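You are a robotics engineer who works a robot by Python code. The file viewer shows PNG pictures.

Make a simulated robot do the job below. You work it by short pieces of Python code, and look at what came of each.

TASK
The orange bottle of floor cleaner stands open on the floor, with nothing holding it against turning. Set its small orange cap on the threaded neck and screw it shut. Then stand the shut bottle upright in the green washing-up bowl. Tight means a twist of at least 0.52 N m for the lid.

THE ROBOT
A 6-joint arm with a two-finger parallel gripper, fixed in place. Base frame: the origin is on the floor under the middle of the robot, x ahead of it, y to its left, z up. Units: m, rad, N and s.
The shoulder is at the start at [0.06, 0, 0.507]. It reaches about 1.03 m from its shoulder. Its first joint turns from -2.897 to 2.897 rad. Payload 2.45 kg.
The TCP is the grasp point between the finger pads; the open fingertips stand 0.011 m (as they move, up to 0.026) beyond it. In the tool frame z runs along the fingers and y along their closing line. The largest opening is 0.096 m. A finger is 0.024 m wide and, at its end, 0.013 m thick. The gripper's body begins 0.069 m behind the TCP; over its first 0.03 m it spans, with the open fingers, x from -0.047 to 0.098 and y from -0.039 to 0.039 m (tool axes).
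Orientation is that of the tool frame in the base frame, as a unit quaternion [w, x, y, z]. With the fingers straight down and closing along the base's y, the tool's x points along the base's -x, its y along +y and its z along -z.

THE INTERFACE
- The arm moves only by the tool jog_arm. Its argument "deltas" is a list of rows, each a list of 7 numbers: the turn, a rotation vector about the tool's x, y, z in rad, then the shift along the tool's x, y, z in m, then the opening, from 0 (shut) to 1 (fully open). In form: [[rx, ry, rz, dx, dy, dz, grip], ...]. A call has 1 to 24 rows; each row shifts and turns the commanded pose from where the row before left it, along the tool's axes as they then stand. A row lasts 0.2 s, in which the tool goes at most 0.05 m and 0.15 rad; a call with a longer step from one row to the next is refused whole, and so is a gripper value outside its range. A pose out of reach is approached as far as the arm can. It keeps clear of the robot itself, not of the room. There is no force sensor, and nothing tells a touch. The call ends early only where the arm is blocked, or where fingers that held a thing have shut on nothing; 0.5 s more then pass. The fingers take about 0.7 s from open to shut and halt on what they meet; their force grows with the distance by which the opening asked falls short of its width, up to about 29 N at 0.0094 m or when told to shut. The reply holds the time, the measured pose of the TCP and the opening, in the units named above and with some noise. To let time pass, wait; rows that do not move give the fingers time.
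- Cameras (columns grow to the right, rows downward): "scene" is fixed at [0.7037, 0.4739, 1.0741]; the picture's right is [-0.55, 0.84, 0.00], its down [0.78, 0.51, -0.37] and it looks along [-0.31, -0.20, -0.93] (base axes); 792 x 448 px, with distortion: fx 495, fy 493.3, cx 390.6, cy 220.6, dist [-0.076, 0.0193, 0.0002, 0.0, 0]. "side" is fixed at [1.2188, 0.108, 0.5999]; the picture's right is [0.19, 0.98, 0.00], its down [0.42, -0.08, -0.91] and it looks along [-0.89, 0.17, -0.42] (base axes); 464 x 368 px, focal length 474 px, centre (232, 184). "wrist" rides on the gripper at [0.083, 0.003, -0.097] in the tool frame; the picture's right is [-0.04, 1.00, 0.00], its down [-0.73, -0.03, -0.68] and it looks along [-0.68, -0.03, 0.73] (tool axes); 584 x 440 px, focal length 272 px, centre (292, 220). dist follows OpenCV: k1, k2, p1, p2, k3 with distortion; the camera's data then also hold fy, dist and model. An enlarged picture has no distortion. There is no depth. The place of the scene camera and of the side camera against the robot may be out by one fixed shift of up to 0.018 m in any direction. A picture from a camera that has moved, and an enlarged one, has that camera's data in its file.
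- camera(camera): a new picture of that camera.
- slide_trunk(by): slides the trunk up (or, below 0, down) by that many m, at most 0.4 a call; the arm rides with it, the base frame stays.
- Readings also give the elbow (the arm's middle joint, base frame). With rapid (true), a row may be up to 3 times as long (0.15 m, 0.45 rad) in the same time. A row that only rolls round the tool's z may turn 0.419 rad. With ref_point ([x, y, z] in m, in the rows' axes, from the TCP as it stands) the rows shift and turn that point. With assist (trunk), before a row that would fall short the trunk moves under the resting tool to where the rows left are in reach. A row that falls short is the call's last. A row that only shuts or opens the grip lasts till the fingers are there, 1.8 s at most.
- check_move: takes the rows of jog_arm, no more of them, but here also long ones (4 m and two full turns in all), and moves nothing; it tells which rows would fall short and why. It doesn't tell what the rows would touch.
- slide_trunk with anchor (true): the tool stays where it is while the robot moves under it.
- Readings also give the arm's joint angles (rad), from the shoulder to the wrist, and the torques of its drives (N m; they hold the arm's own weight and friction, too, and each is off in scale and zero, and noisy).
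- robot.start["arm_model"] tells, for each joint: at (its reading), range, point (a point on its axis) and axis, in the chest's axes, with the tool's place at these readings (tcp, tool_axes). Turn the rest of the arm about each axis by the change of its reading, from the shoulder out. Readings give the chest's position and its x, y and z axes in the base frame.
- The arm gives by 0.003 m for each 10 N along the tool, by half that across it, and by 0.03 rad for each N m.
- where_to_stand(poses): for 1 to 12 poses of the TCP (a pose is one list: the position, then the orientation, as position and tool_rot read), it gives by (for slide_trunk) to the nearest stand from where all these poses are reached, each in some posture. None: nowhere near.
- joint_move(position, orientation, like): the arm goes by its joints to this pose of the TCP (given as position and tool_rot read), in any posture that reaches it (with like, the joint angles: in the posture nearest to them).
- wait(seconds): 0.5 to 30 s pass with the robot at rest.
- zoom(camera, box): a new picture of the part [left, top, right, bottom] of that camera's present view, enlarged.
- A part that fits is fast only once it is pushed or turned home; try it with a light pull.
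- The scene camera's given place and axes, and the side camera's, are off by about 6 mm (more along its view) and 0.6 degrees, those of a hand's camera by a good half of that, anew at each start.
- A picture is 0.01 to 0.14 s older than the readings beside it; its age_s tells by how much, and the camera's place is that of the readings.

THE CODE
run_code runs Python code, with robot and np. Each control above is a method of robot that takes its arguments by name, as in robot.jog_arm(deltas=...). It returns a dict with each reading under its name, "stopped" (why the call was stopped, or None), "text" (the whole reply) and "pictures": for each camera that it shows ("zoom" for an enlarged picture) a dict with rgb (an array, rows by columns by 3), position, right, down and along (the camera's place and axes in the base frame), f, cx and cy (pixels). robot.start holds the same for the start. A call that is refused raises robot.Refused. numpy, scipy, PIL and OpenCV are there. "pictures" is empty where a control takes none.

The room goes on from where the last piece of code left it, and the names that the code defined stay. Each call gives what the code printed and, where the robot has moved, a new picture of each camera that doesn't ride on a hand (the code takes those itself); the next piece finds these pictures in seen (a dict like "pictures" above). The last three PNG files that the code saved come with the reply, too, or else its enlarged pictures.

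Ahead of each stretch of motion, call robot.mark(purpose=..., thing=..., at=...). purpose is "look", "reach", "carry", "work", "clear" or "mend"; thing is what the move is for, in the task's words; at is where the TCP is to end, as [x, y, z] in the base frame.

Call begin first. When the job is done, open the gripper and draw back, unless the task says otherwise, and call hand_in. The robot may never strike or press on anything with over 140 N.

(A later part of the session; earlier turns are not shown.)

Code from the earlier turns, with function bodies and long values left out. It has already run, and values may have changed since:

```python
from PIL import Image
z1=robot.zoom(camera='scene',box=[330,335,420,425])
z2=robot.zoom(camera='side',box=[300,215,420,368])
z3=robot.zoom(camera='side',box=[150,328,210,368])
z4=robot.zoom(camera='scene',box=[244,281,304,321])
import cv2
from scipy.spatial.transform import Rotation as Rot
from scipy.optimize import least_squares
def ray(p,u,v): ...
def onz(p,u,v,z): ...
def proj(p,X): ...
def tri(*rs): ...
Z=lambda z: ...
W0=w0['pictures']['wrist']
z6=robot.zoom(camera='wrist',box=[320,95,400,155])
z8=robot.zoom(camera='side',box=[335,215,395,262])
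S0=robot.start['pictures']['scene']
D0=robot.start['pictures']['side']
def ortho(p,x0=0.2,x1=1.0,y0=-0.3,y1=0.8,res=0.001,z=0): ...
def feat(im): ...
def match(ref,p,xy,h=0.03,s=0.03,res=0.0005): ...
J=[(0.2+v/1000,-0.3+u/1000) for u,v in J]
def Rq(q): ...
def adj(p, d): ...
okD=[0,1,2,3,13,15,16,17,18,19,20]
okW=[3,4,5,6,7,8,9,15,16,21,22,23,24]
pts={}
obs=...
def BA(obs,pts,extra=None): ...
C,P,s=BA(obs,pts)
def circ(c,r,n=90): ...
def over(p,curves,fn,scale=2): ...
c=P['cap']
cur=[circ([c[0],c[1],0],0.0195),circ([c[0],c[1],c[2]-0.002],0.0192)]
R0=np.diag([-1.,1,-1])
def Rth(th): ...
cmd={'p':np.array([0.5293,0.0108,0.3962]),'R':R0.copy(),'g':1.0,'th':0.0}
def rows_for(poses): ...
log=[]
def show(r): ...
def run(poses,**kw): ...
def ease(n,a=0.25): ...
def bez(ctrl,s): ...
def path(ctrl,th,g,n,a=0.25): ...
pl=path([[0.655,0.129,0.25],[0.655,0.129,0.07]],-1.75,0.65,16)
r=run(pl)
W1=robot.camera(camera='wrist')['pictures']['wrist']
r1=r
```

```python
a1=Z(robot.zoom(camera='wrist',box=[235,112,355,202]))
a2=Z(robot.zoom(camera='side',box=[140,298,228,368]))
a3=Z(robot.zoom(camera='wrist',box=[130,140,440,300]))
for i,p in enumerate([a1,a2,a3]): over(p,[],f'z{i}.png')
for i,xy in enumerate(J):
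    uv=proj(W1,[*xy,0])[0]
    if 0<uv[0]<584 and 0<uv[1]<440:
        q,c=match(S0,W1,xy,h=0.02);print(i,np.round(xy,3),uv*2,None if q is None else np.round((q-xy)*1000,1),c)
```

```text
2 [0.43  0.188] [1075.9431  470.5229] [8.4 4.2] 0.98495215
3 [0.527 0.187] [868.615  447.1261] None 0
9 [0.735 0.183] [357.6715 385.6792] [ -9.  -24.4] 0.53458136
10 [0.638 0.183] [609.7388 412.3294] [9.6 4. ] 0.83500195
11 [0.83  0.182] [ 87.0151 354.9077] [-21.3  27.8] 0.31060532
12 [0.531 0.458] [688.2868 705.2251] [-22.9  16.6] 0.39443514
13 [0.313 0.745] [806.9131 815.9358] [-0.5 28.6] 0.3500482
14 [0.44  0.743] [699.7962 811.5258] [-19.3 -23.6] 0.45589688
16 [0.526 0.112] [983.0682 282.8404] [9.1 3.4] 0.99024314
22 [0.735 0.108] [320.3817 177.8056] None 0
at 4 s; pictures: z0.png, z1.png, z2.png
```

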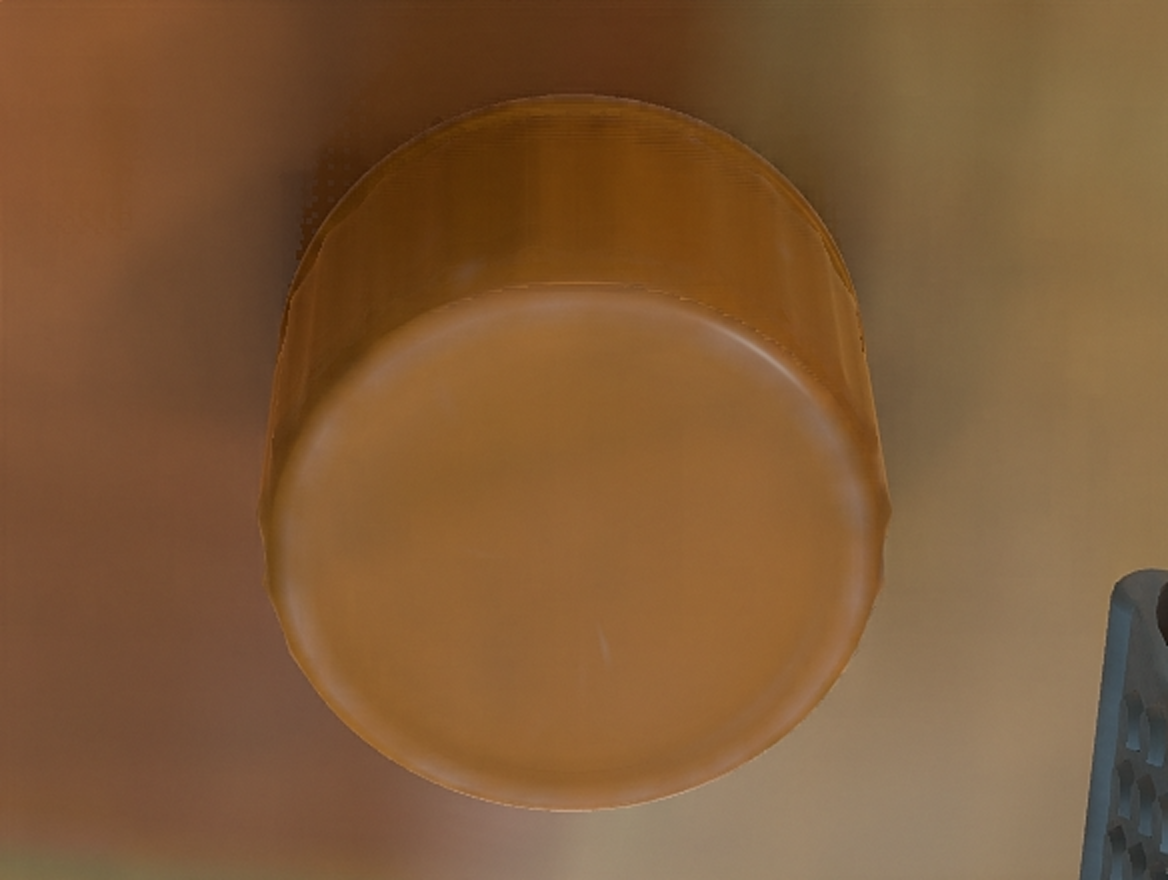

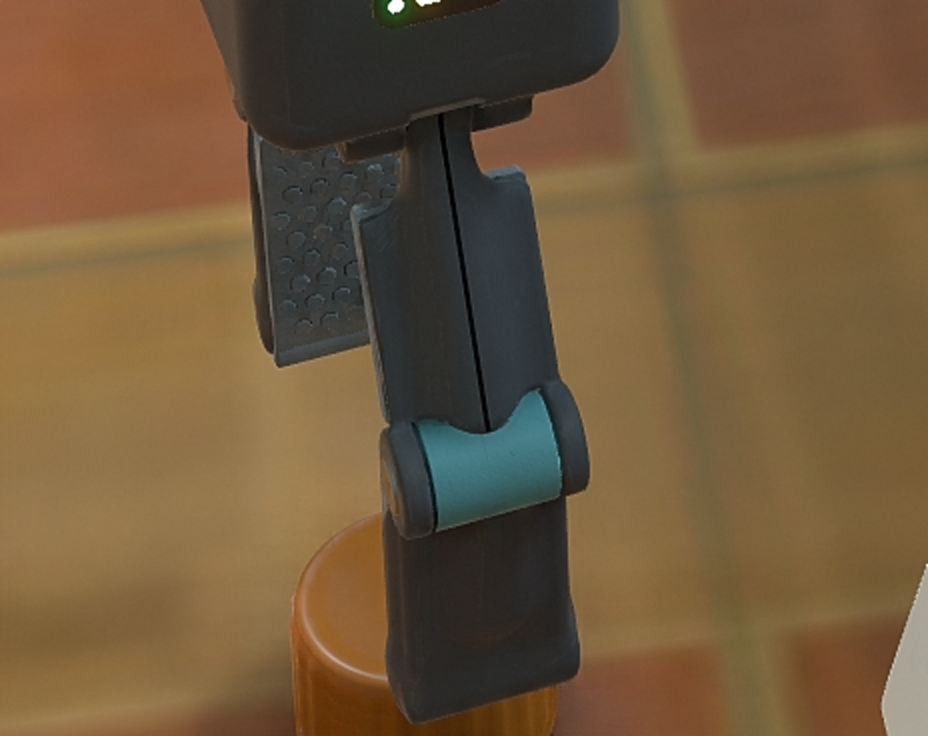

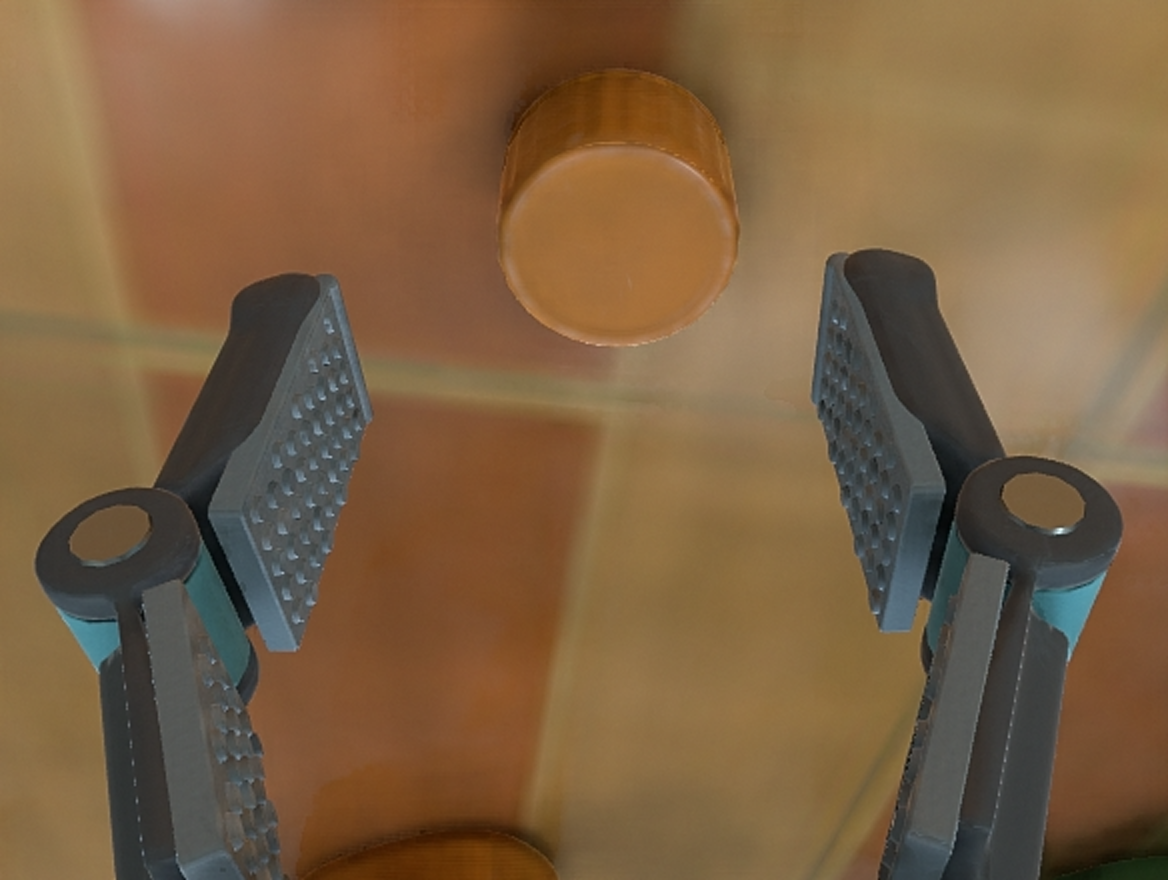

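```python
def intool(p,r):
    R=Rq(r['tool_rot']);q=dict(p);q['position']=R.T@(p['position']-np.array(r['position']))
    for k in('right','down','along'):q[k]=R.T@p[k]
    return q
for p,r in((W0,robot.start),(W1,r1),(a1,r1),(a3,r1)):
    q=intool(p,r);print(q['position'],q['right'],q['down'],q['along'])
am=robot.start['arm_model']
def fk(r):
    q=np.array(r['joint angles']);T=np.eye(4);ax=[];pt=[]
    for i in range(7):
        a=np.array(am['axis'][i]);p=np.array(am['point'][i])
        ax.append(T[:3,:3]@a);pt.append(T[:3,:3]@p+T[:3,3])
        M=np.eye(4);M[:3,:3]=Rot.from_rotvec(a*(q[i]-am['at'][i])).as_matrix();M[:3,3]=p-M[:3,:3]@p;T=T@M
    tcp=T[:3,:3]@am['tcp']+T[:3,3];R=T[:3,:3]@np.array(am['tool_axes']).T
    Jm=np.array([np.r_[np.cross(a,tcp-p),a] for a,p in zip(ax,pt)]).T
    return tcp+r['chest position'],R,Jm
p_,R_,_=fk(r1);print(p_,Rot.from_matrix(cmd['R'].T@R_).as_rotvec())
T3=intool(a3,r1)
padpx=np.array([(334,276),(373,418),(241,516),(298,650),(829,255),(812,398),(911,490),(880,631)])/2
for (u,v),sy in zip(padpx,[-1]*4+[1]*4):
    o,d=ray(T3,u,v);print(o+d*(sy*0.0637/2-o[1])/d[1])
print(onz(a1,574/2,540/2,0.0234))
Image.fromarray(np.hstack([ortho(S0,0.4,0.9,0.0,0.3,0.0006),ortho(W1,0.4,0.9,0.0,0.3,0.0006),ortho(W0,0.4,0.9,0.0,0.3,0.0006)])).save('z0.png')
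```

```text
[ 0.0837  0.0031 -0.0938] [-0.0396  0.9992 -0.001 ] [-0.733  -0.0297 -0.6796] [-0.6791 -0.0262  0.7336]
[ 0.0828  0.0036 -0.0966] [-0.0386  0.9992  0.0002] [-0.7317 -0.0281 -0.6811] [-0.6806 -0.0264  0.7323]
[ 0.0828  0.0036 -0.0966] [-0.0386  0.9992  0.0002] [-0.7317 -0.0281 -0.6811] [-0.6806 -0.0264  0.7323]
[ 0.0828  0.0036 -0.0966] [-0.0386  0.9992  0.0002] [-0.7317 -0.0281 -0.6811] [-0.6806 -0.0264  0.7323]
[0.6555 0.1296 0.0692] [-0.0032  0.0015  0.0032]
[ 0.0154 -0.0319  0.0059]
[-0.0077 -0.0319  0.0064]
[ 0.017  -0.0319 -0.0343]
[-0.0035 -0.0319 -0.0341]
[0.0008 0.0319 0.0293]
[-0.0257  0.0318  0.0287]
[ 0.0053  0.0319 -0.0222]
[-0.0182  0.0318 -0.0226]
[0.6538 0.1347 0.0234]
at 4 s; pictures: z0.png
```

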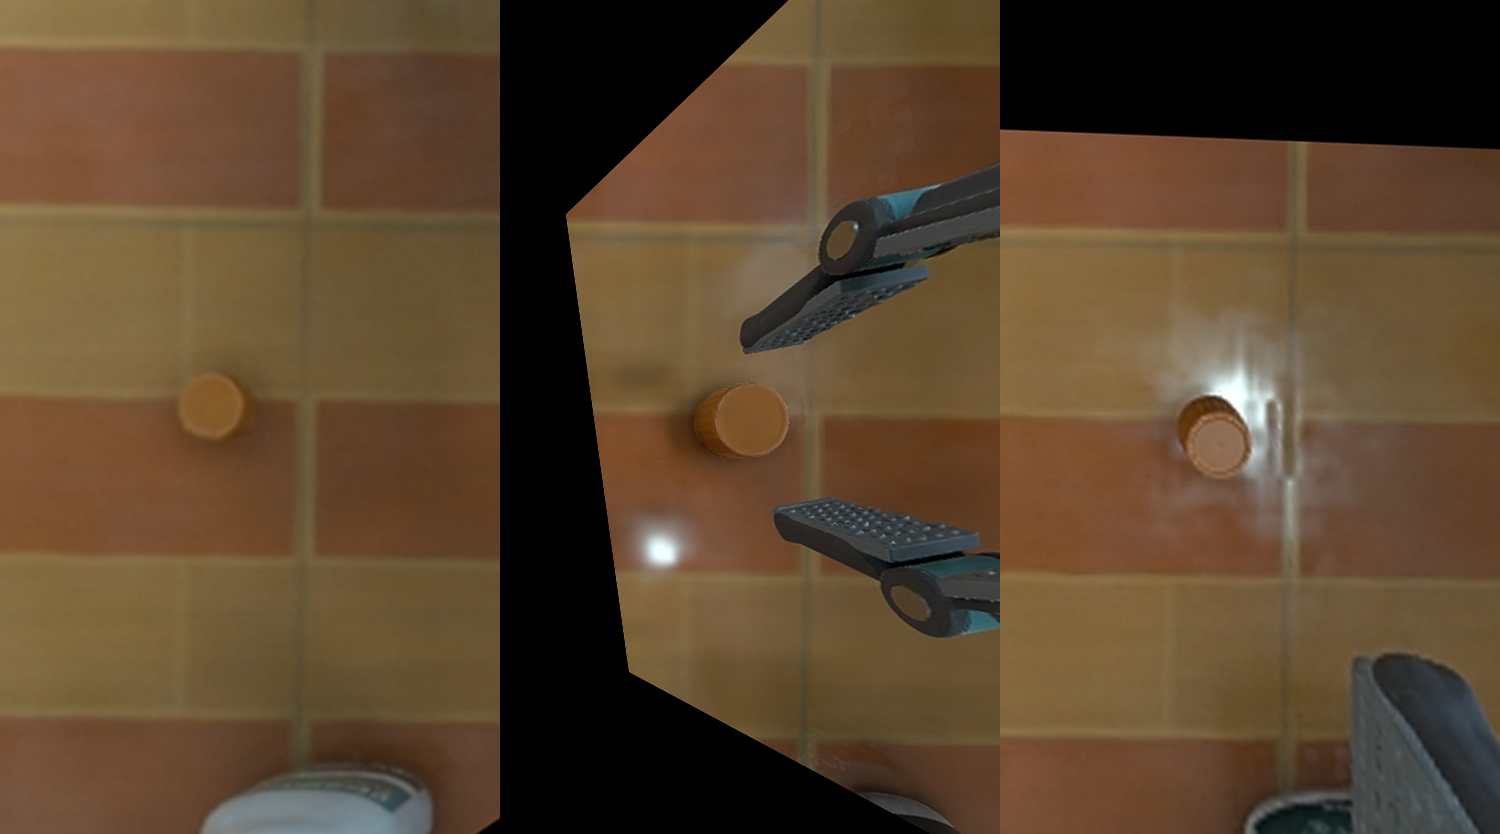

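```python
for i in (2,10,16):
    q,c=match(S0,W1,J[i],h=0.02)
    if f'f{i}' not in pts:
        pts[f'f{i}']=np.array([*J[i],0.]);obs.append(('scene',S0,f'f{i}',proj(S0,[*J[i],0])[0],0.4))
    obs.append(('wrist',W1,f'f{i}',proj(W1,[*q,0])[0],0.8))
for i in (9,11):
    pp=dict(W1);pp['position']=W1['position']-np.array([0.009,0.004,0])
    q,c=match(S0,pp,J[i],h=0.012,s=0.006);print(i,None if q is None else q-J[i],c)
obs.append(('wrist',a1,'cap',np.array([574/2,551/2]),2))
# generic fit: wrist views keyed by pose, with own small pose noise
TW=intool(W1,r1);TW['position']=np.array([0.083,0.0033,-0.0968])
def toolcam(p):
    q=dict(p)
    for k in('position','right','down','along'):q[k]=TW[k]
    return q
views={'v0':(np.array([0.5293,0.0108,0.3962]),R0),'v1':((np.array(r1['position'])+fk(r1)[0])/2,Rot.from_matrix([Rq(r1['tool_rot']),fk(r1)[1]]).mean().as_matrix())}
obs2=[]
for c,p,n,uv,s in obs:
    if c=='wrist': c='v0' if p['position'][2]>0.4 else 'v1'
    obs2.append((c,p,n,uv,s))
def BA2(extra=None,ne=0,e0=()):
    names=list(pts);cams=['scene','side','wrist']+list(views);k=6*len(cams)
    x0=np.r_[np.zeros(k),np.concatenate([pts[n] for n in names]),e0,[0.012,0.011,0.032,0.02,-0.028]]
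    def un(x): return {c:x[6*i:6*i+6] for i,c in enumerate(cams)},{n:x[k+3*i:k+3+3*i] for i,n in enumerate(names)}
    def f(x):
        C,P=un(x);a,a2_,b,z1_,z2_=x[-5:]
        V={v:(views[v][0]+C[v][:3],views[v][1]@Rot.from_rotvec(C[v][3:]).as_matrix()) for v in views}
        r=[C['scene'][:3]/0.009,C['scene'][3:]/0.007,C['side'][:3]/0.009,C['side'][3:]/0.007,C['wrist'][:3]/0.003,C['wrist'][3:]/0.005]
        for v in views: r+=[C[v][:3]/0.0007,C[v][3:]/0.0015]
        for c,p,n,uv,s in obs2:
            if c in views: r.append((proj(adj(toolcam(p),C['wrist']),V[c][1].T@(P[n]-V[c][0]))[0]-uv)/s)
            else: r.append((proj(adj(p,C[c]),P[n])[0]-uv)/s)
        for n in names:
            if n[0]=='f': r.append([P[n][2]/0.0001])
        X=np.array([[sx*aa,sy*b,z] for sy in(-1,1) for aa,z in((a,z1_),(a2_,z2_)) for sx in(1,-1)])
        r.append(((proj(adj(toolcam(a3),C['wrist']),X)-padpx)/1.2).ravel());r.append([(b-0.03185)/0.0007])
        r.append((proj(adj(a2,C['side']),V['v1'][0]+V['v1'][1]@X[4])[0]-np.array([278,367])/2)/2)
        if extra: r.append(extra(C,P,V,x[-5-ne:-5]))
        return np.concatenate(r)
    s=least_squares(f,x0,loss='soft_l1',x_scale=0.001)
    return *un(s.x),s
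C,P,s=BA2()
print(C,P['cap'],P['neck'],s.x[-5:],s.cost,len(s.fun),s.fun[-19:])
c=P['cap'];cur=[circ([c[0],c[1],0],0.0195),circ([c[0],c[1],c[2]-0.002],0.0192)]
def wcam(p,v):
    if isinstance(v,str): t,R=views[v][0]+C[v][:3],views[v][1]@Rot.from_rotvec(C[v][3:]).as_matrix()
    else: t,R=v
    q=adj(toolcam(p),C['wrist']);q['position']=t+R@q['position']
    for k in('right','down','along'):q[k]=R@q[k]
    return q
over(wcam(a1,'v1'),cur,'z0.png')
```

```text
9 [0.0018 0.    ] 0.7158593
11 None 0
{'scene': array([-0.0109,  0.001 ,  0.011 , -0.0051,  0.0024,  0.0063]), 'side': array([-0.0037,  0.008 ,  0.0026, -0.0092,  0.0049,  0.0037]), 'wrist': array([ 0.0032, -0.0033, -0.0005,  0.0121,  0.0006,  0.0056]), 'v0': array([ 0.0001, -0.0003,  0.0001,  0.0006, -0.0004,  0.0003]), 'v1': array([-0.0001,  0.0004, -0.0002,  0.    ,  0.0001, -0.0007])} [0.6509 0.13   0.0227] [0.6814 0.4038 0.2341] [ 0.0122  0.0114  0.0334  0.0206 -0.0226] 26.934814808971083 181 [-2.1749 -0.6855 -2.9436 -1.971   1.9987 -0.5432  1.2032 -0.0024  2.5693
 -0.0447  2.4092 -0.2144 -2.0107  1.3477 -1.6364  0.9464  2.2411 -0.6939
 -1.7912]
at 4 s; pictures: z0.png
```

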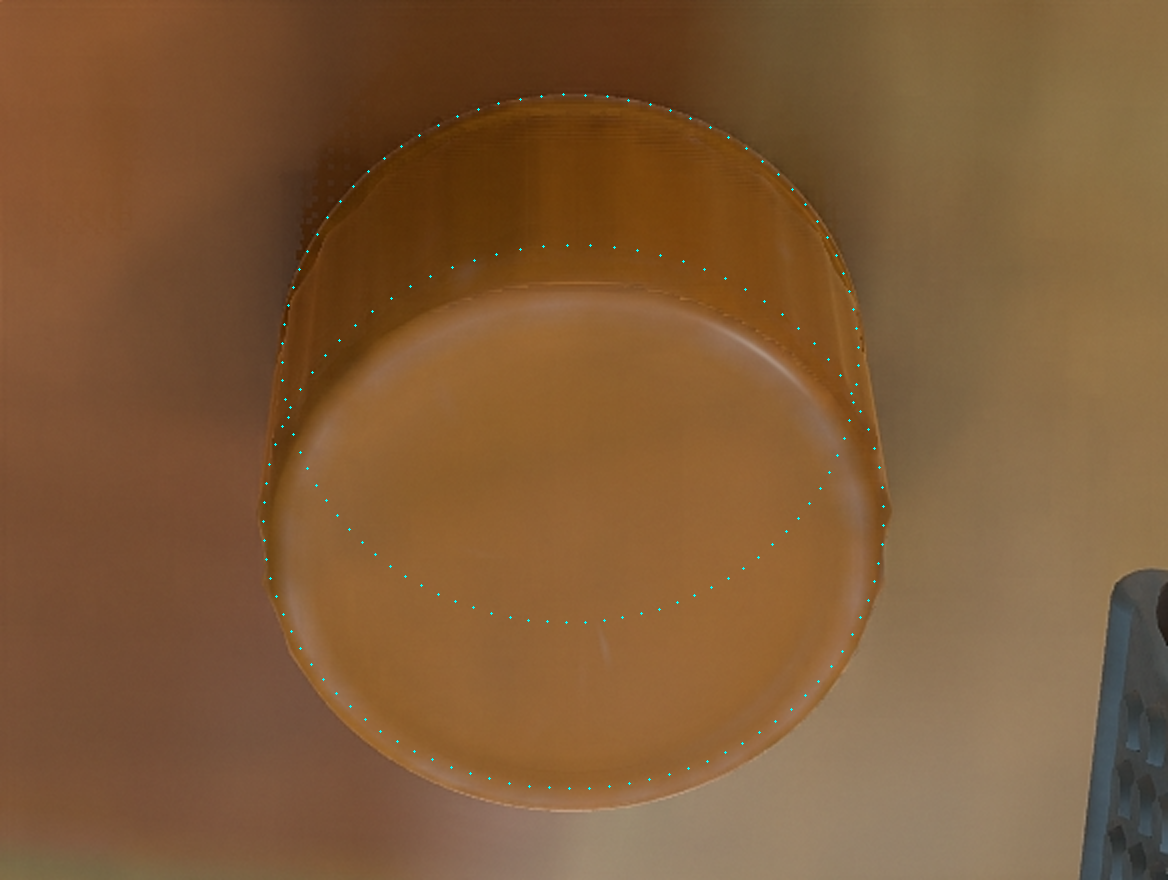

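```python
robot.mark(purpose='reach',thing='small orange cap',at=[0.6505,0.130,0.0295])
pl=path([[0.6505,0.130,0.055],[0.6505,0.130,0.0295]],-1.75,0.58,4)
pl+=[(pl[-1][0],-1.75,0.0)]
r=run(pl);r2=r
W2=robot.camera(camera='wrist')['pictures']['wrist'];print(intool(W2,r)['position'])
b1=Z(robot.zoom(camera='wrist',box=[205,130,365,250]))
over(W2,[],'z0.png');over(b1,[],'z1.png')
```

```text
t 5.6 stop None pos [0.6482, 0.1298, 0.0292] err mm [-2.3 -0.2 -0.3] rot err [-0.0018  0.0041  0.0035] w 0.0398 
  q [-0.218, 1.288, 0.0, 1.435, -0.002, 0.419, -1.527] tau [-0.87, -36.45, 1.82, -6.12, -0.4, 0.22, 0.18]
[ 0.083   0.003  -0.0945]
at 6 s; pictures: scene, side, z0.png, z1.png
```

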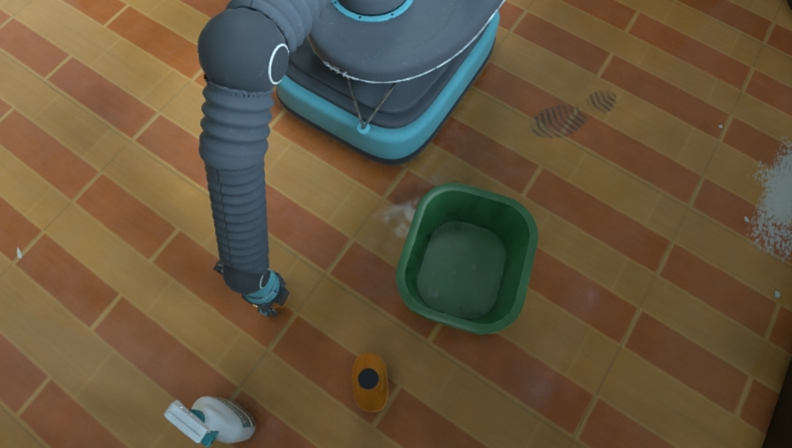

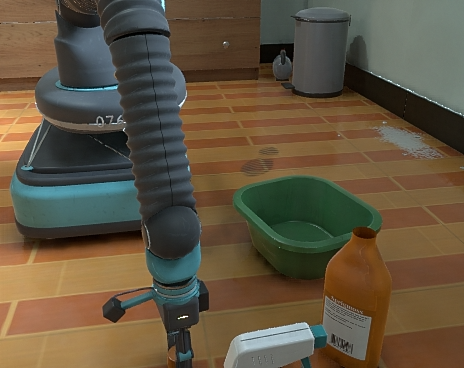

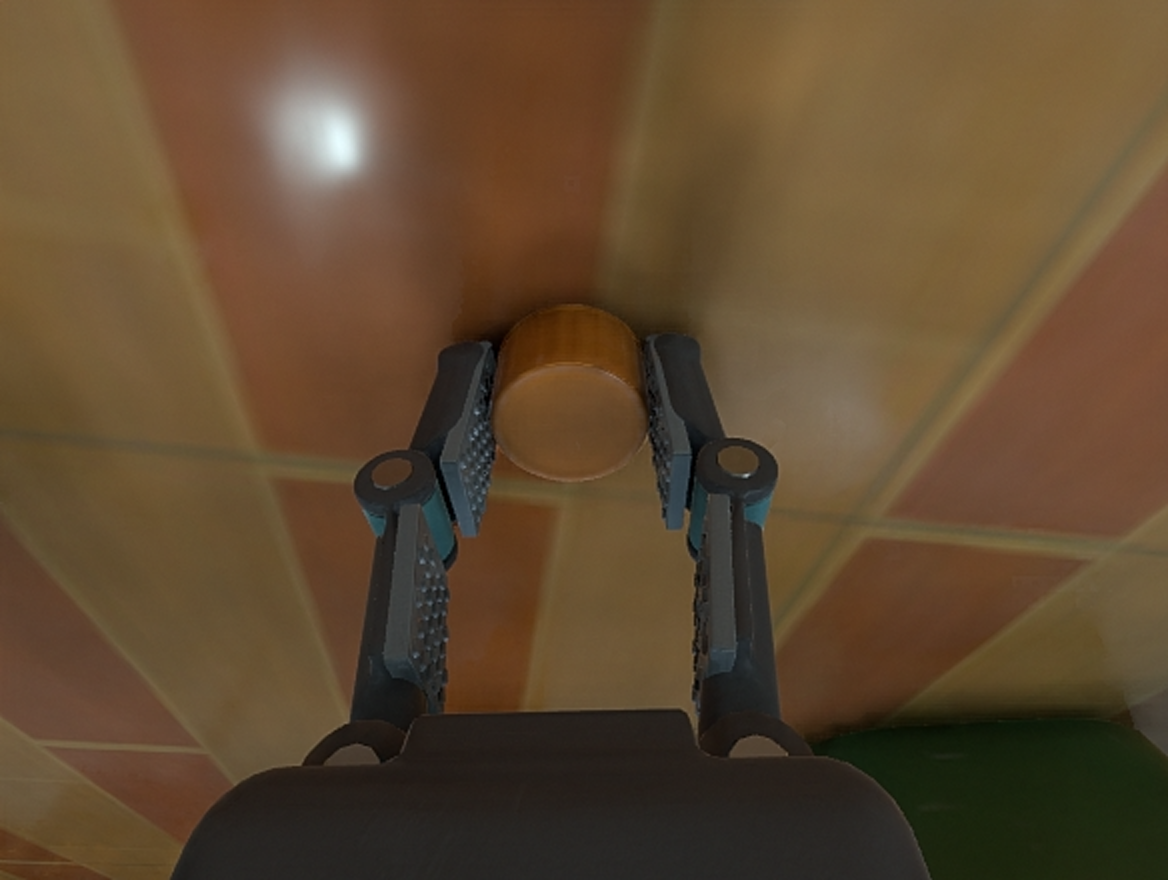

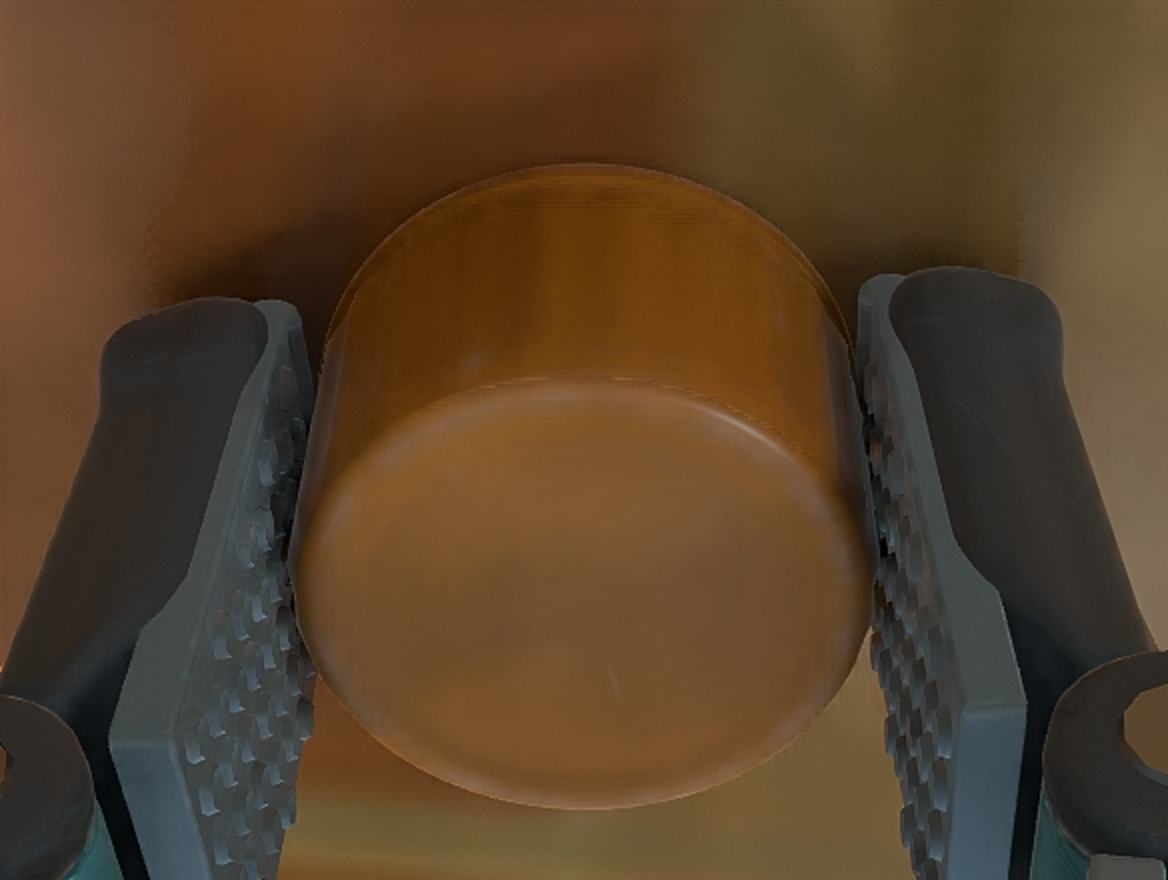

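```python
def fitcirc(p,px,r=None,z=None,x0=(0,0,0.03,0.0195)):
    px=np.array(px,float)
    def f(x):
        rr=r if r else x[3];zz=z if z is not None else x[2]
        return [np.linalg.norm(onz(p,u,v,zz)[:2]-x[:2])-rr for u,v in px]
    s=least_squares(f,x0,x_scale=0.001,gtol=1e-14);return s.x,np.abs(s.fun).max()
Tb=adj(toolcam(b1),C['wrist'])
bot=np.array([(585,162),(450,192),(720,192),(360,272),(808,266),(328,340),(848,330)])/2
print(fitcirc(Tb,bot,r=0.0195),fitcirc(Tb,bot,z=0.0293),fk(r2)[0])
tgt=[0.6814,0.4038,0.285]
pl=path([[0.6505,0.130,0.25],[0.668,0.27,0.36],[0.6814,0.4038,0.335],tgt],-3.45,0,16)
for q,th,g in pl: print(q,round(th,2),round(np.linalg.norm(q[:2]-tgt[:2]),3))
print(np.abs(np.array(rows_for(pl))).max(0))
robot.mark(purpose='carry',thing='small orange cap',at=[0.6814,0.4038,0.255])
r=run(pl);r3=r;print(r['text'],fk(r)[0])
W3=robot.camera(camera='wrist')['pictures']['wrist'];print(intool(W3,r)['position'])
c1=Z(robot.zoom(camera='wrist',box=[195,110,375,245]))
c2=Z(robot.zoom(camera='side',box=[325,180,415,252]))
over(W3,[],'z0.png');over(c1,[],'z1.png');over(c2,[],'z2.png')
```

```text
(array([0.0013, 0.0002, 0.0265, 0.0195]), np.float64(0.00023533043973465034)) (array([-0.0007,  0.    ,  0.03  ,  0.02  ]), np.float64(0.00023955872944230946)) [0.6493 0.1302 0.0291]
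[0.6505 0.13   0.0345] -1.77 0.276
[0.6506 0.1304 0.0494] -1.82 0.275
[0.6508 0.1323 0.0742] -1.91 0.273
[0.6514 0.1373 0.1086] -2.03 0.268
[0.6526 0.1471 0.1471] -2.17 0.258
[0.6543 0.1614 0.1842] -2.32 0.244
[0.6566 0.1804 0.219 ] -2.46 0.225
[0.6594 0.2043 0.2506] -2.6 0.201
[0.6627 0.2329 0.2779] -2.74 0.172
[0.6665 0.2659 0.2998] -2.88 0.139
[0.6706 0.3025 0.3147] -3.03 0.102
[0.6748 0.3414 0.3207] -3.17 0.063
[0.6785 0.3755 0.3158] -3.29 0.028
[0.6806 0.3964 0.3029] -3.38 0.007
[0.6813 0.4033 0.2899] -3.43 0.001
[0.6814 0.4038 0.285 ] -3.45 0.0
[0.     0.     0.1417 0.0129 0.0392 0.0385 0.    ]
t 9.3 stop None pos [0.683, 0.4027, 0.2846] err mm [ 1.6 -1.1 -0.4] rot err [-0.004  -0.0006 -0.0008] w 0.0398 
  q [-0.574, 1.094, 0.0, 0.995, -0.002, 1.052, -2.875] tau [-0.64, -40.32, 1.29, -9.84, -0.46, 0.28, 0.14]
clock: 9.3
position: [0.683, 0.4027, 0.2846]
tool_rot: [0.002, 0.988, 0.154, 0.0]
grip_width: 0.0398
joint angles: [-0.574, 1.094, 0.0, 0.995, -0.002, 1.052, -2.875]
joint torques: [-0.64, -40.32, 1.29, -9.84, -0.46, 0.28, 0.14]
elbow: [0.3835, 0.2106, 0.6613]
joints allow a turn about the tool's z of: [5.76, 0.0]
trunk travel left (down, up): [-0.042, 0.108]
chest position: [0.0002, 0.0001, 0.5074]
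chest axes: [[1.0, 0.0, -0.0001], [0.0, 1.0, -0.0003], [0.0001, 0.0003, 1.0]] [0.6831 0.4023 0.2859]
[ 0.0819  0.0038 -0.0947]
at 9 s; pictures: scene, side, z0.png, z1.png, z2.png
```

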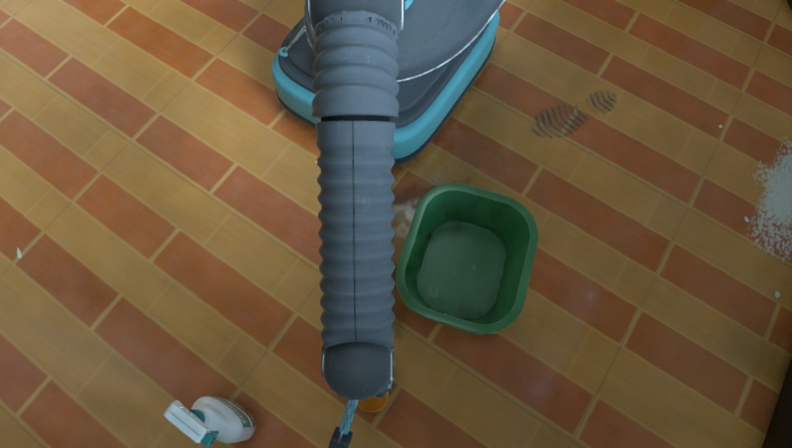

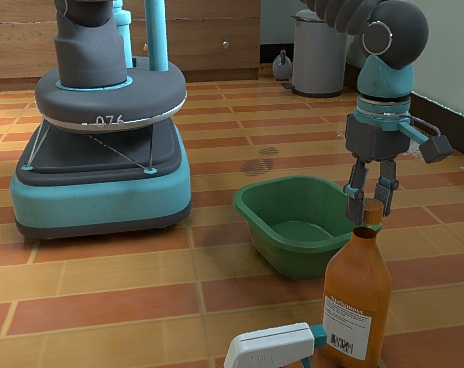

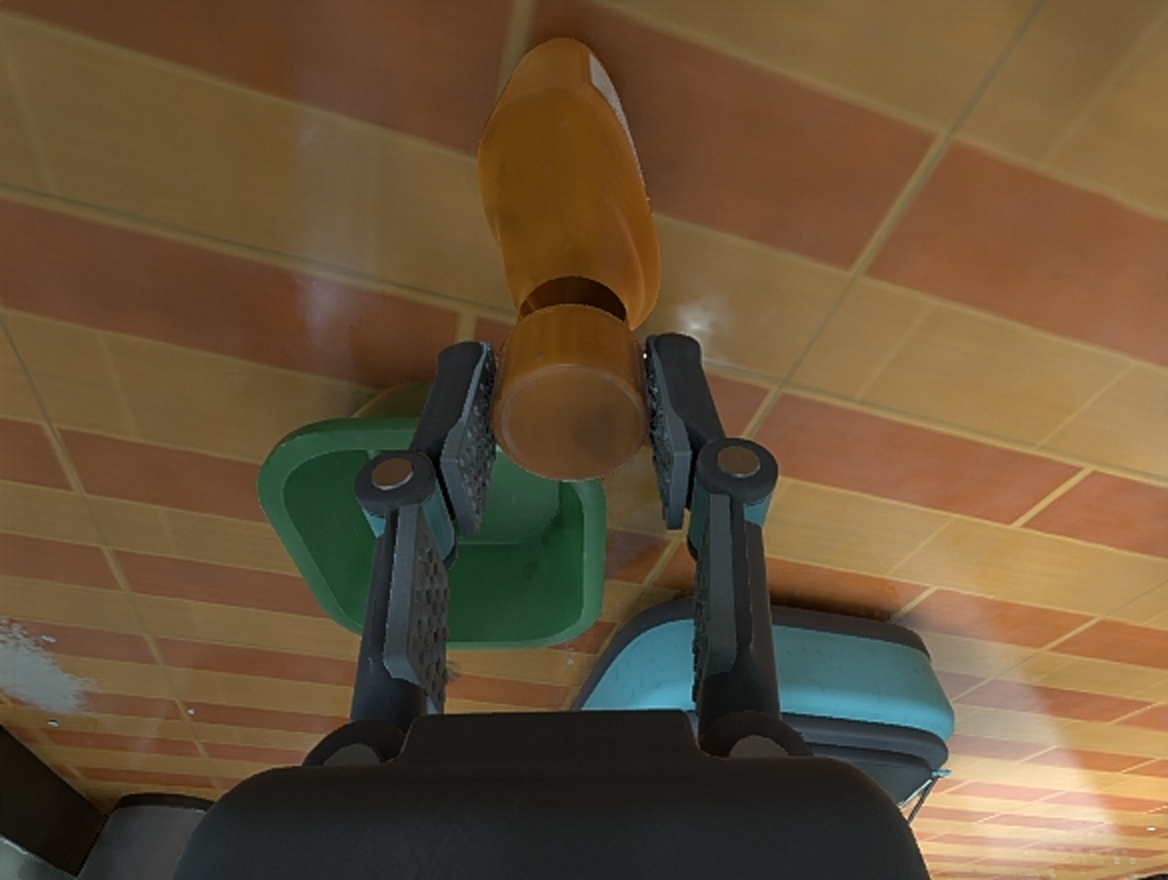

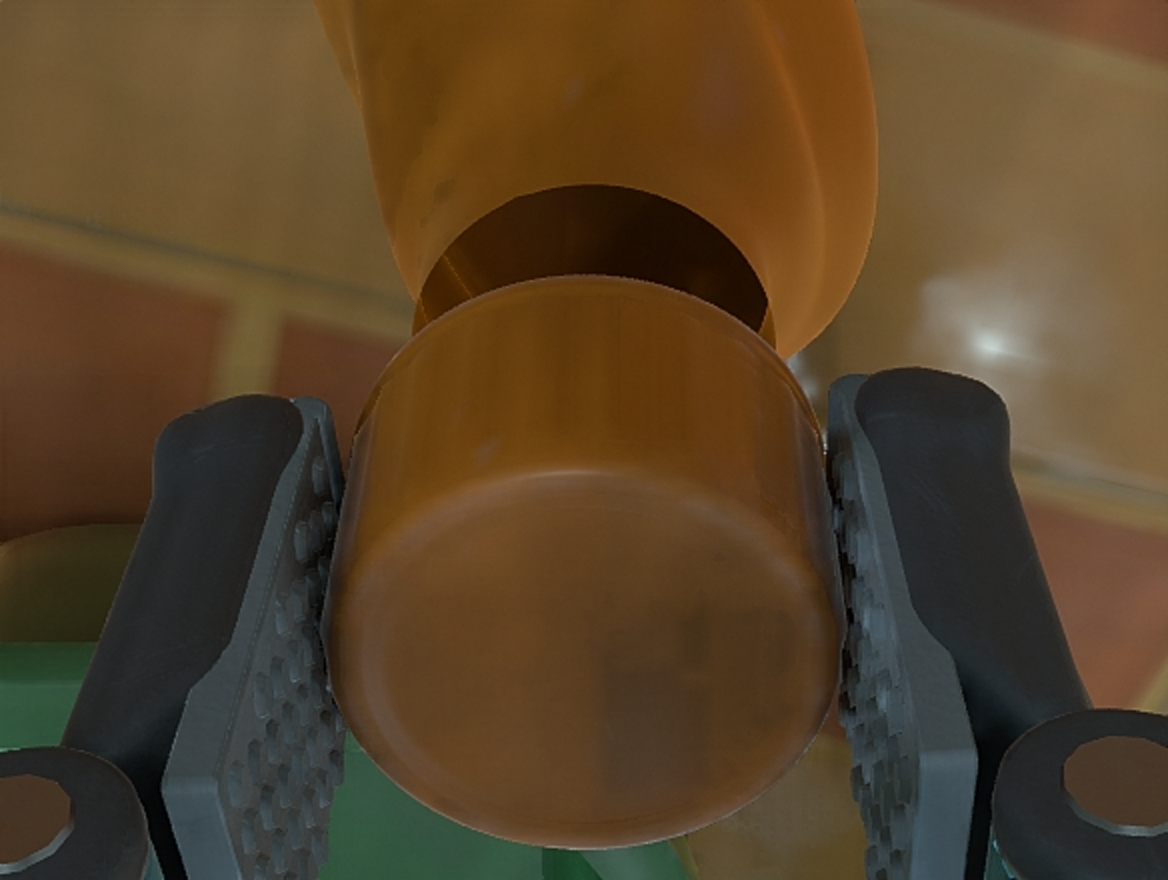

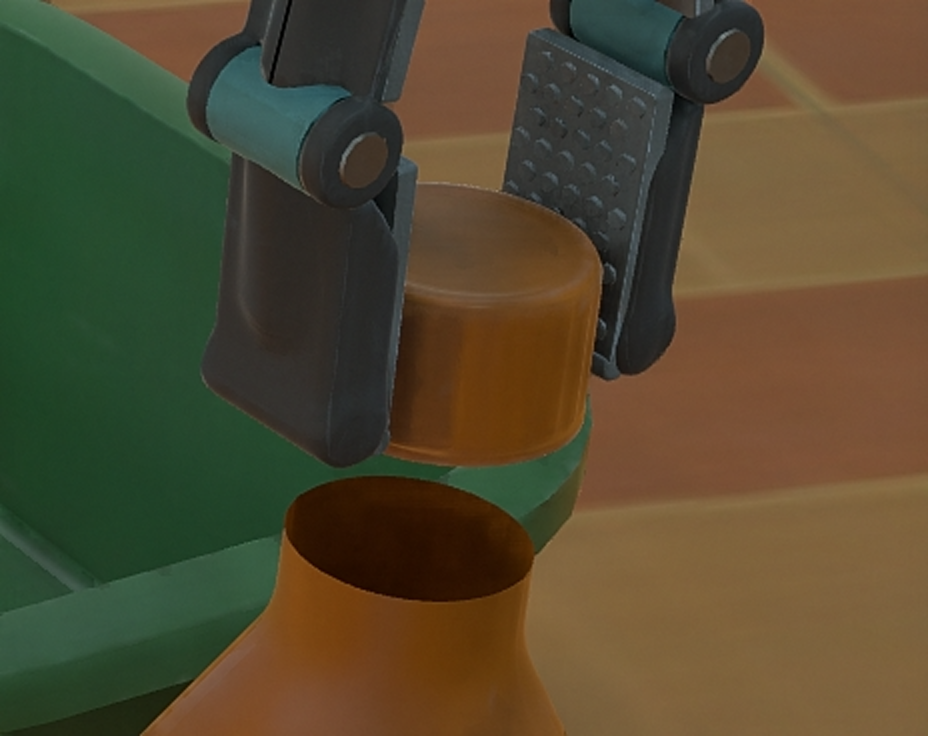

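```python
def pose(r): return ((np.array(r['position'])+fk(r)[0])/2,Rot.from_matrix([Rq(r['tool_rot']),fk(r)[1]]).mean().as_matrix())
views['v3']=pose(r3)
Sa=adj(S0,C['scene']);Wc=wcam(W3,views['v3'])
for i in (1,2,3,10,12,16,19):
    X=onz(Sa,*proj(S0,[*J[i],0])[0],0)
    q,c=match(Sa,Wc,X[:2],h=0.02,s=0.012);print(i,None if q is None else (q-X[:2])*1000,c)
    if q is not None and c>0.88:
        if f'f{i}' not in pts:
            pts[f'f{i}']=np.array([*J[i],0.]);obs2.append(('scene',S0,f'f{i}',proj(S0,[*J[i],0])[0],0.4))
        obs2.append(('v3',W3,f'f{i}',proj(Wc,[*q,0])[0],0.5))
C,P,s=BA2();print(C,P['cap'],P['neck'],s.cost)
wn=np.array([(592,184),(520,197),(670,202),(460,237),(730,243),(424,288),(764,290)])/2
wb=np.array([(585,274),(500,288),(680,290),(430,325),(750,327),(375,388),(805,390)])/2
sn=np.array([(380,475),(310,489),(285,524),(320,571),(435,601),(505,590),(535,555),(505,510),(450,485)])/2
sb=np.array([(400,460),(470,466),(540,456),(580,432)])/2
def fit2(lst,x0,r=None):
    def f(x):
        return [np.linalg.norm(onz(p,u,v,x[2])[:2]-x[:2])-(r or x[3]) for p,px in lst for u,v in px]
    s=least_squares(f,x0,x_scale=0.001,gtol=1e-14);return s.x,np.abs(s.fun).max()
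Wc1=wcam(c1,'v3');Dc=adj(c2,C['side'])
N=fit2([(Wc1,wn),(Dc,sn)],[0.68,0.40,0.234,0.017]);B=fit2([(Wc1,wb),(Dc,sb)],[0.68,0.40,0.256,0.02])
print(N,B,views['v3'][0])
over(Dc,[circ(N[0],N[0][3]),circ(B[0],B[0][3]),circ(B[0][:3]+[0,0,0.022],B[0][3]-0.0005)],'z0.png')
```

```text
1 None 0
2 [-2.5013  6.4073] 0.29013872
3 [1.469  0.2968] 0.9858772
10 [1.2963 0.2352] 0.98730534
12 [1.3897 0.7775] 0.975578
16 [1.6008 0.8246] 0.9900862
19 None 0
{'scene': array([-0.0112,  0.0003,  0.0103, -0.0061,  0.0027,  0.0067]), 'side': array([-0.0044,  0.0084,  0.0021, -0.0089,  0.0059,  0.0038]), 'wrist': array([ 0.0032, -0.0036, -0.0003,  0.0106,  0.0003,  0.006 ]), 'v0': array([-0.    , -0.0003,  0.0001,  0.0005, -0.0001,  0.0003]), 'v1': array([ 0.0002,  0.0004, -0.0002,  0.    ,  0.0001, -0.0007]), 'v3': array([-0.0002, -0.    ,  0.    ,  0.0001, -0.0003,  0.    ])} [0.6512 0.13   0.0226] [0.6819 0.4038 0.234 ] 27.448435839860643
(array([0.6832, 0.4025, 0.2353, 0.0168]), np.float64(0.0005821617094658796)) (array([0.6842, 0.4027, 0.2587, 0.0196]), np.float64(0.0008249176327311258)) [0.6831 0.4025 0.2853]
at 9 s; pictures: z0.png
```

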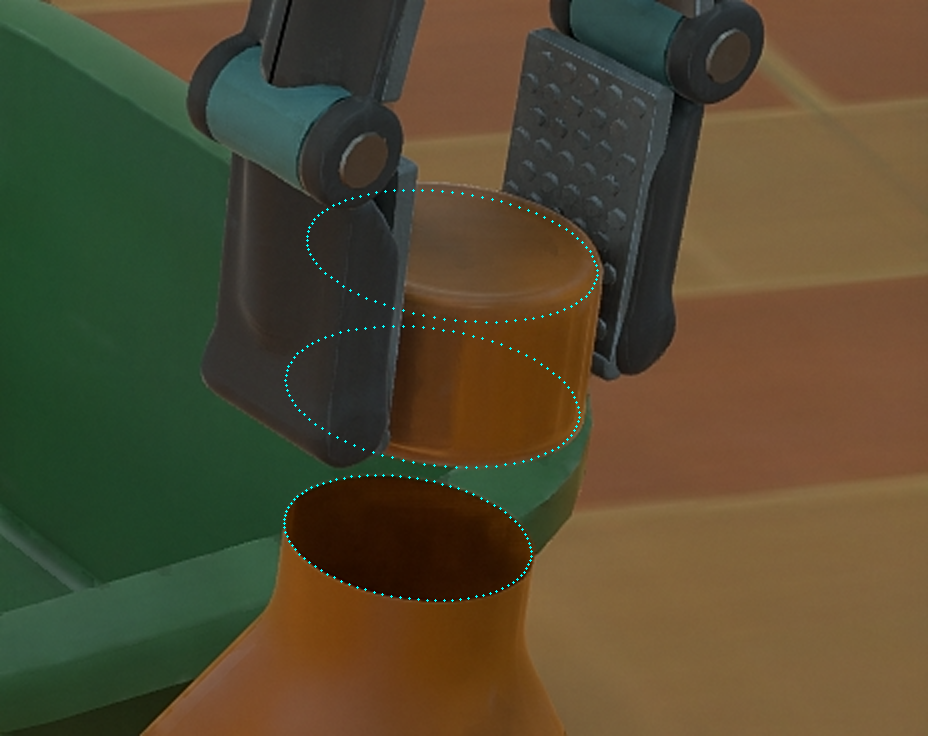

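```python
robot.mark(purpose='carry',thing='small orange cap',at=[0.6808,0.4036,0.255])
r=run(path([[0.6808,0.4036,0.275],[0.6808,0.4036,0.255]],-3.45,0,5));r4=r;print(fk(r)[0])
def look():
    global Wn,cw,cs,cs2
    Wn=robot.camera(camera='wrist')['pictures']['wrist']
    cw=Z(robot.zoom(camera='wrist',box=[195,110,375,245]))
    cs=Z(robot.zoom(camera='side',box=[320,190,410,262]))
    over(Wn,[],'z0.png');over(cw,[],'z1.png');over(cs,[],'z2.png')
look()
```

```text
t 10.8 stop None pos [0.6815, 0.402, 0.2573] err mm [ 0.7 -1.6  2.3] rot err [-0.0029  0.0056  0.0011] w 0.0398 
  q [-0.576, 1.127, 0.0, 1.005, -0.003, 1.005, -2.871] tau [-1.01, -34.11, 1.22, -7.81, -0.23, -0.02, 0.19]
[0.6813 0.4025 0.2582]
at 11 s; pictures: scene, side, z0.png, z1.png, z2.png
```

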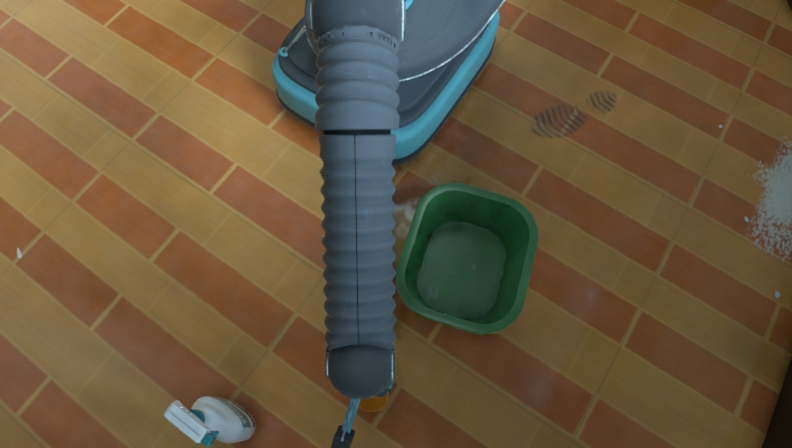

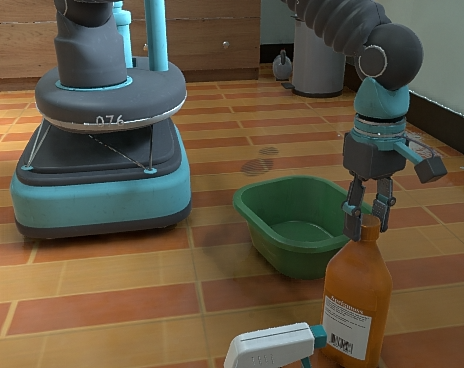

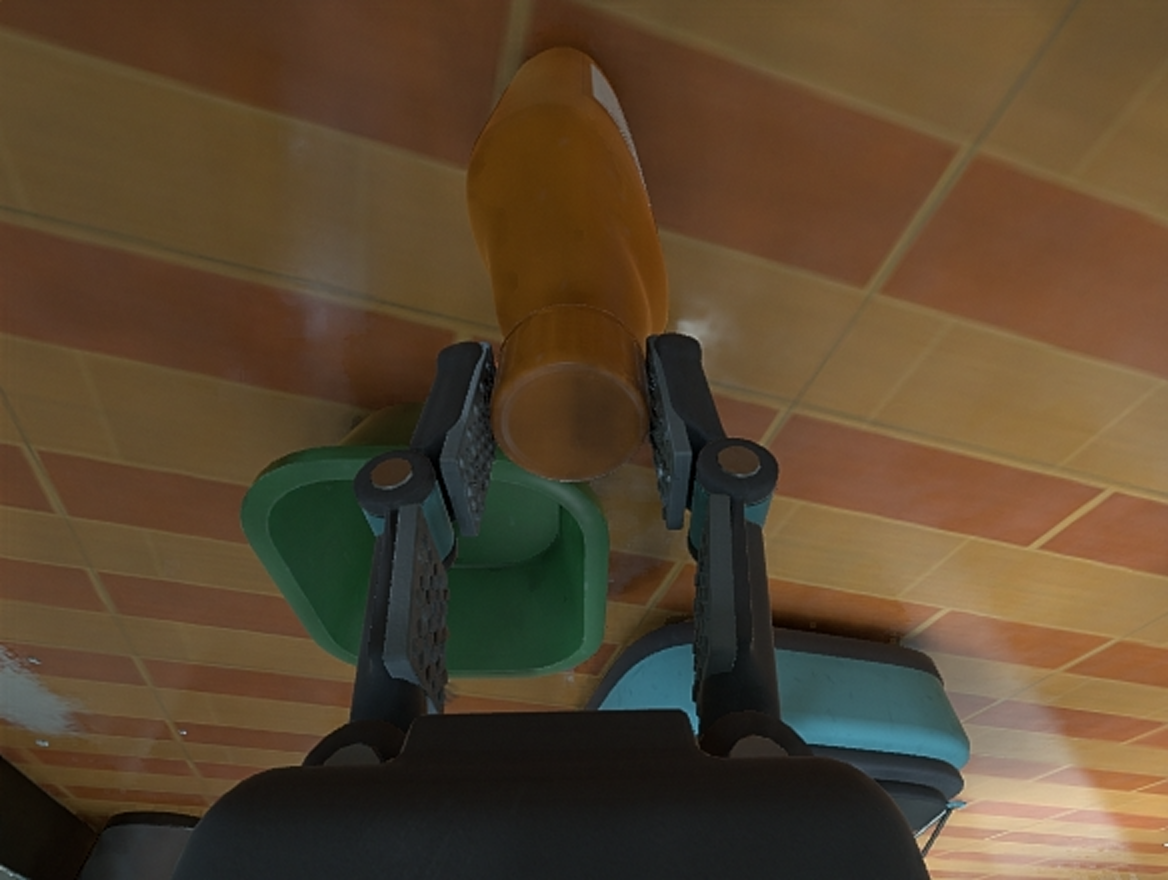

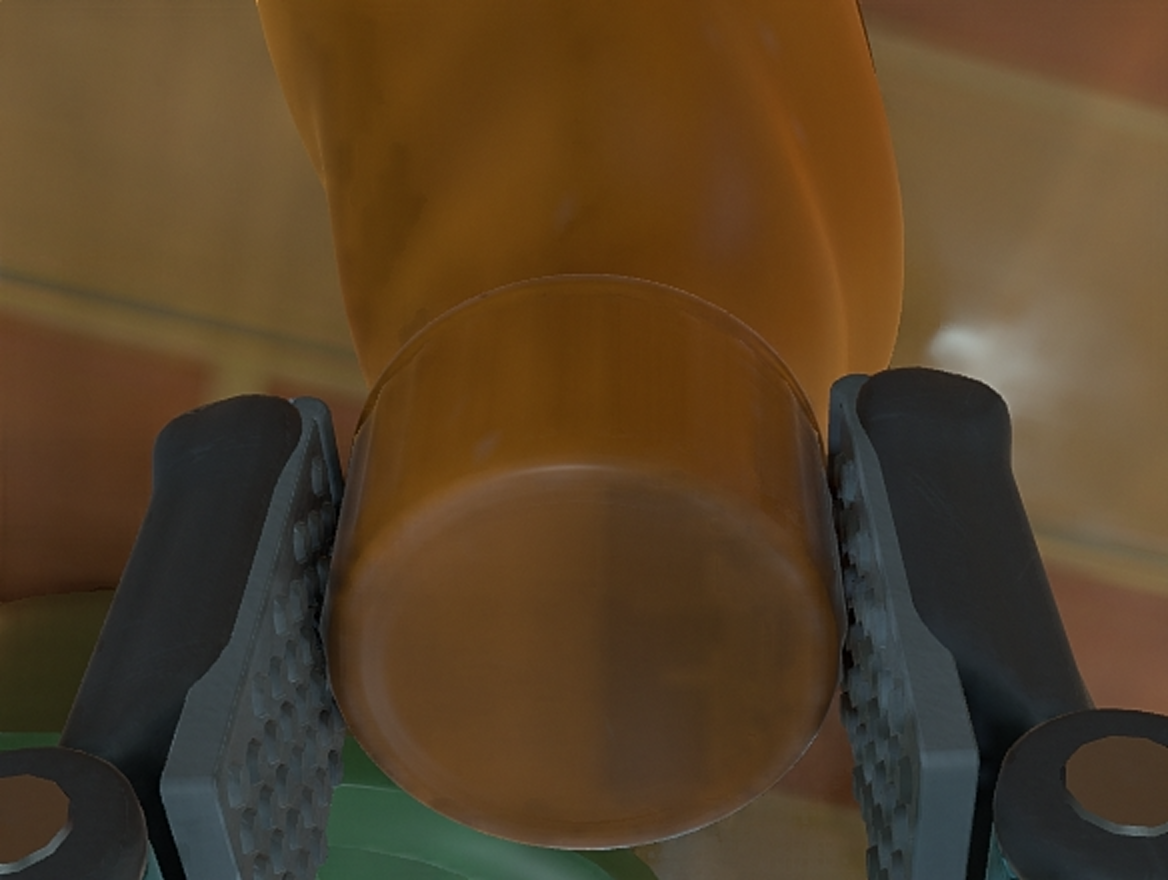

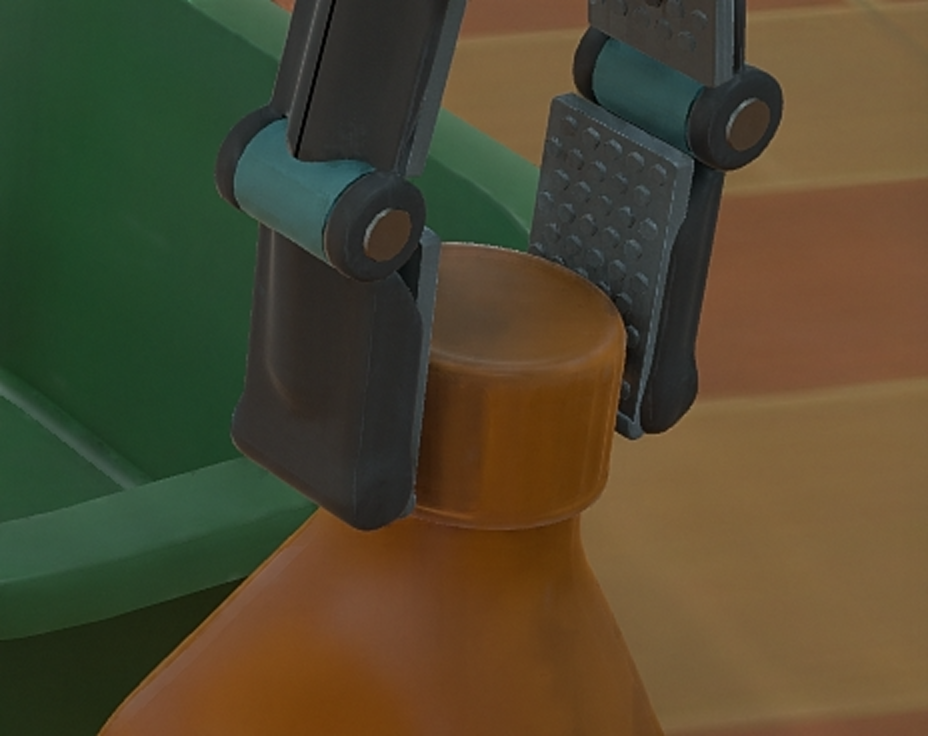

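```python
Ds=adj(cs,C['side']);t4,R4=pose(r4)
sb4=np.array([(425,522),(495,530),(560,520),(600,497)])/2
B4=fit2([(wcam(cw,(t4,R4)),wb),(Ds,sb4)],[0.68,0.40,0.23,0.02]);print(B4,N)
n=N[0]
over(Ds,[circ(n,n[3]),circ([n[0],n[1],0.2312],0.0202),circ([n[0],n[1],0.2545],0.0195)],'z0.png')
e=Z(robot.zoom(camera='side',box=[335,215,395,262]))
Image.fromarray(cv2.resize(cv2.addWeighted(e['rgb'],0.7,Z(z8)['rgb'],0.7,0),None,fx=2,fy=2,interpolation=cv2.INTER_CUBIC)).save('z1.png')
e0=Z(robot.zoom(camera='side',box=[300,215,420,368]))
Image.fromarray(cv2.resize(cv2.addWeighted(e0['rgb'],0.6,Z(z2)['rgb'],0.6,0),None,fx=2,fy=2,interpolation=cv2.INTER_CUBIC)).save('z2.png')
```

```text
(array([0.6835, 0.4027, 0.2319, 0.0193]), np.float64(0.0009228984982017248)) (array([0.6832, 0.4025, 0.2353, 0.0168]), np.float64(0.0005821617094658796))
at 11 s; pictures: z0.png, z1.png, z2.png
```

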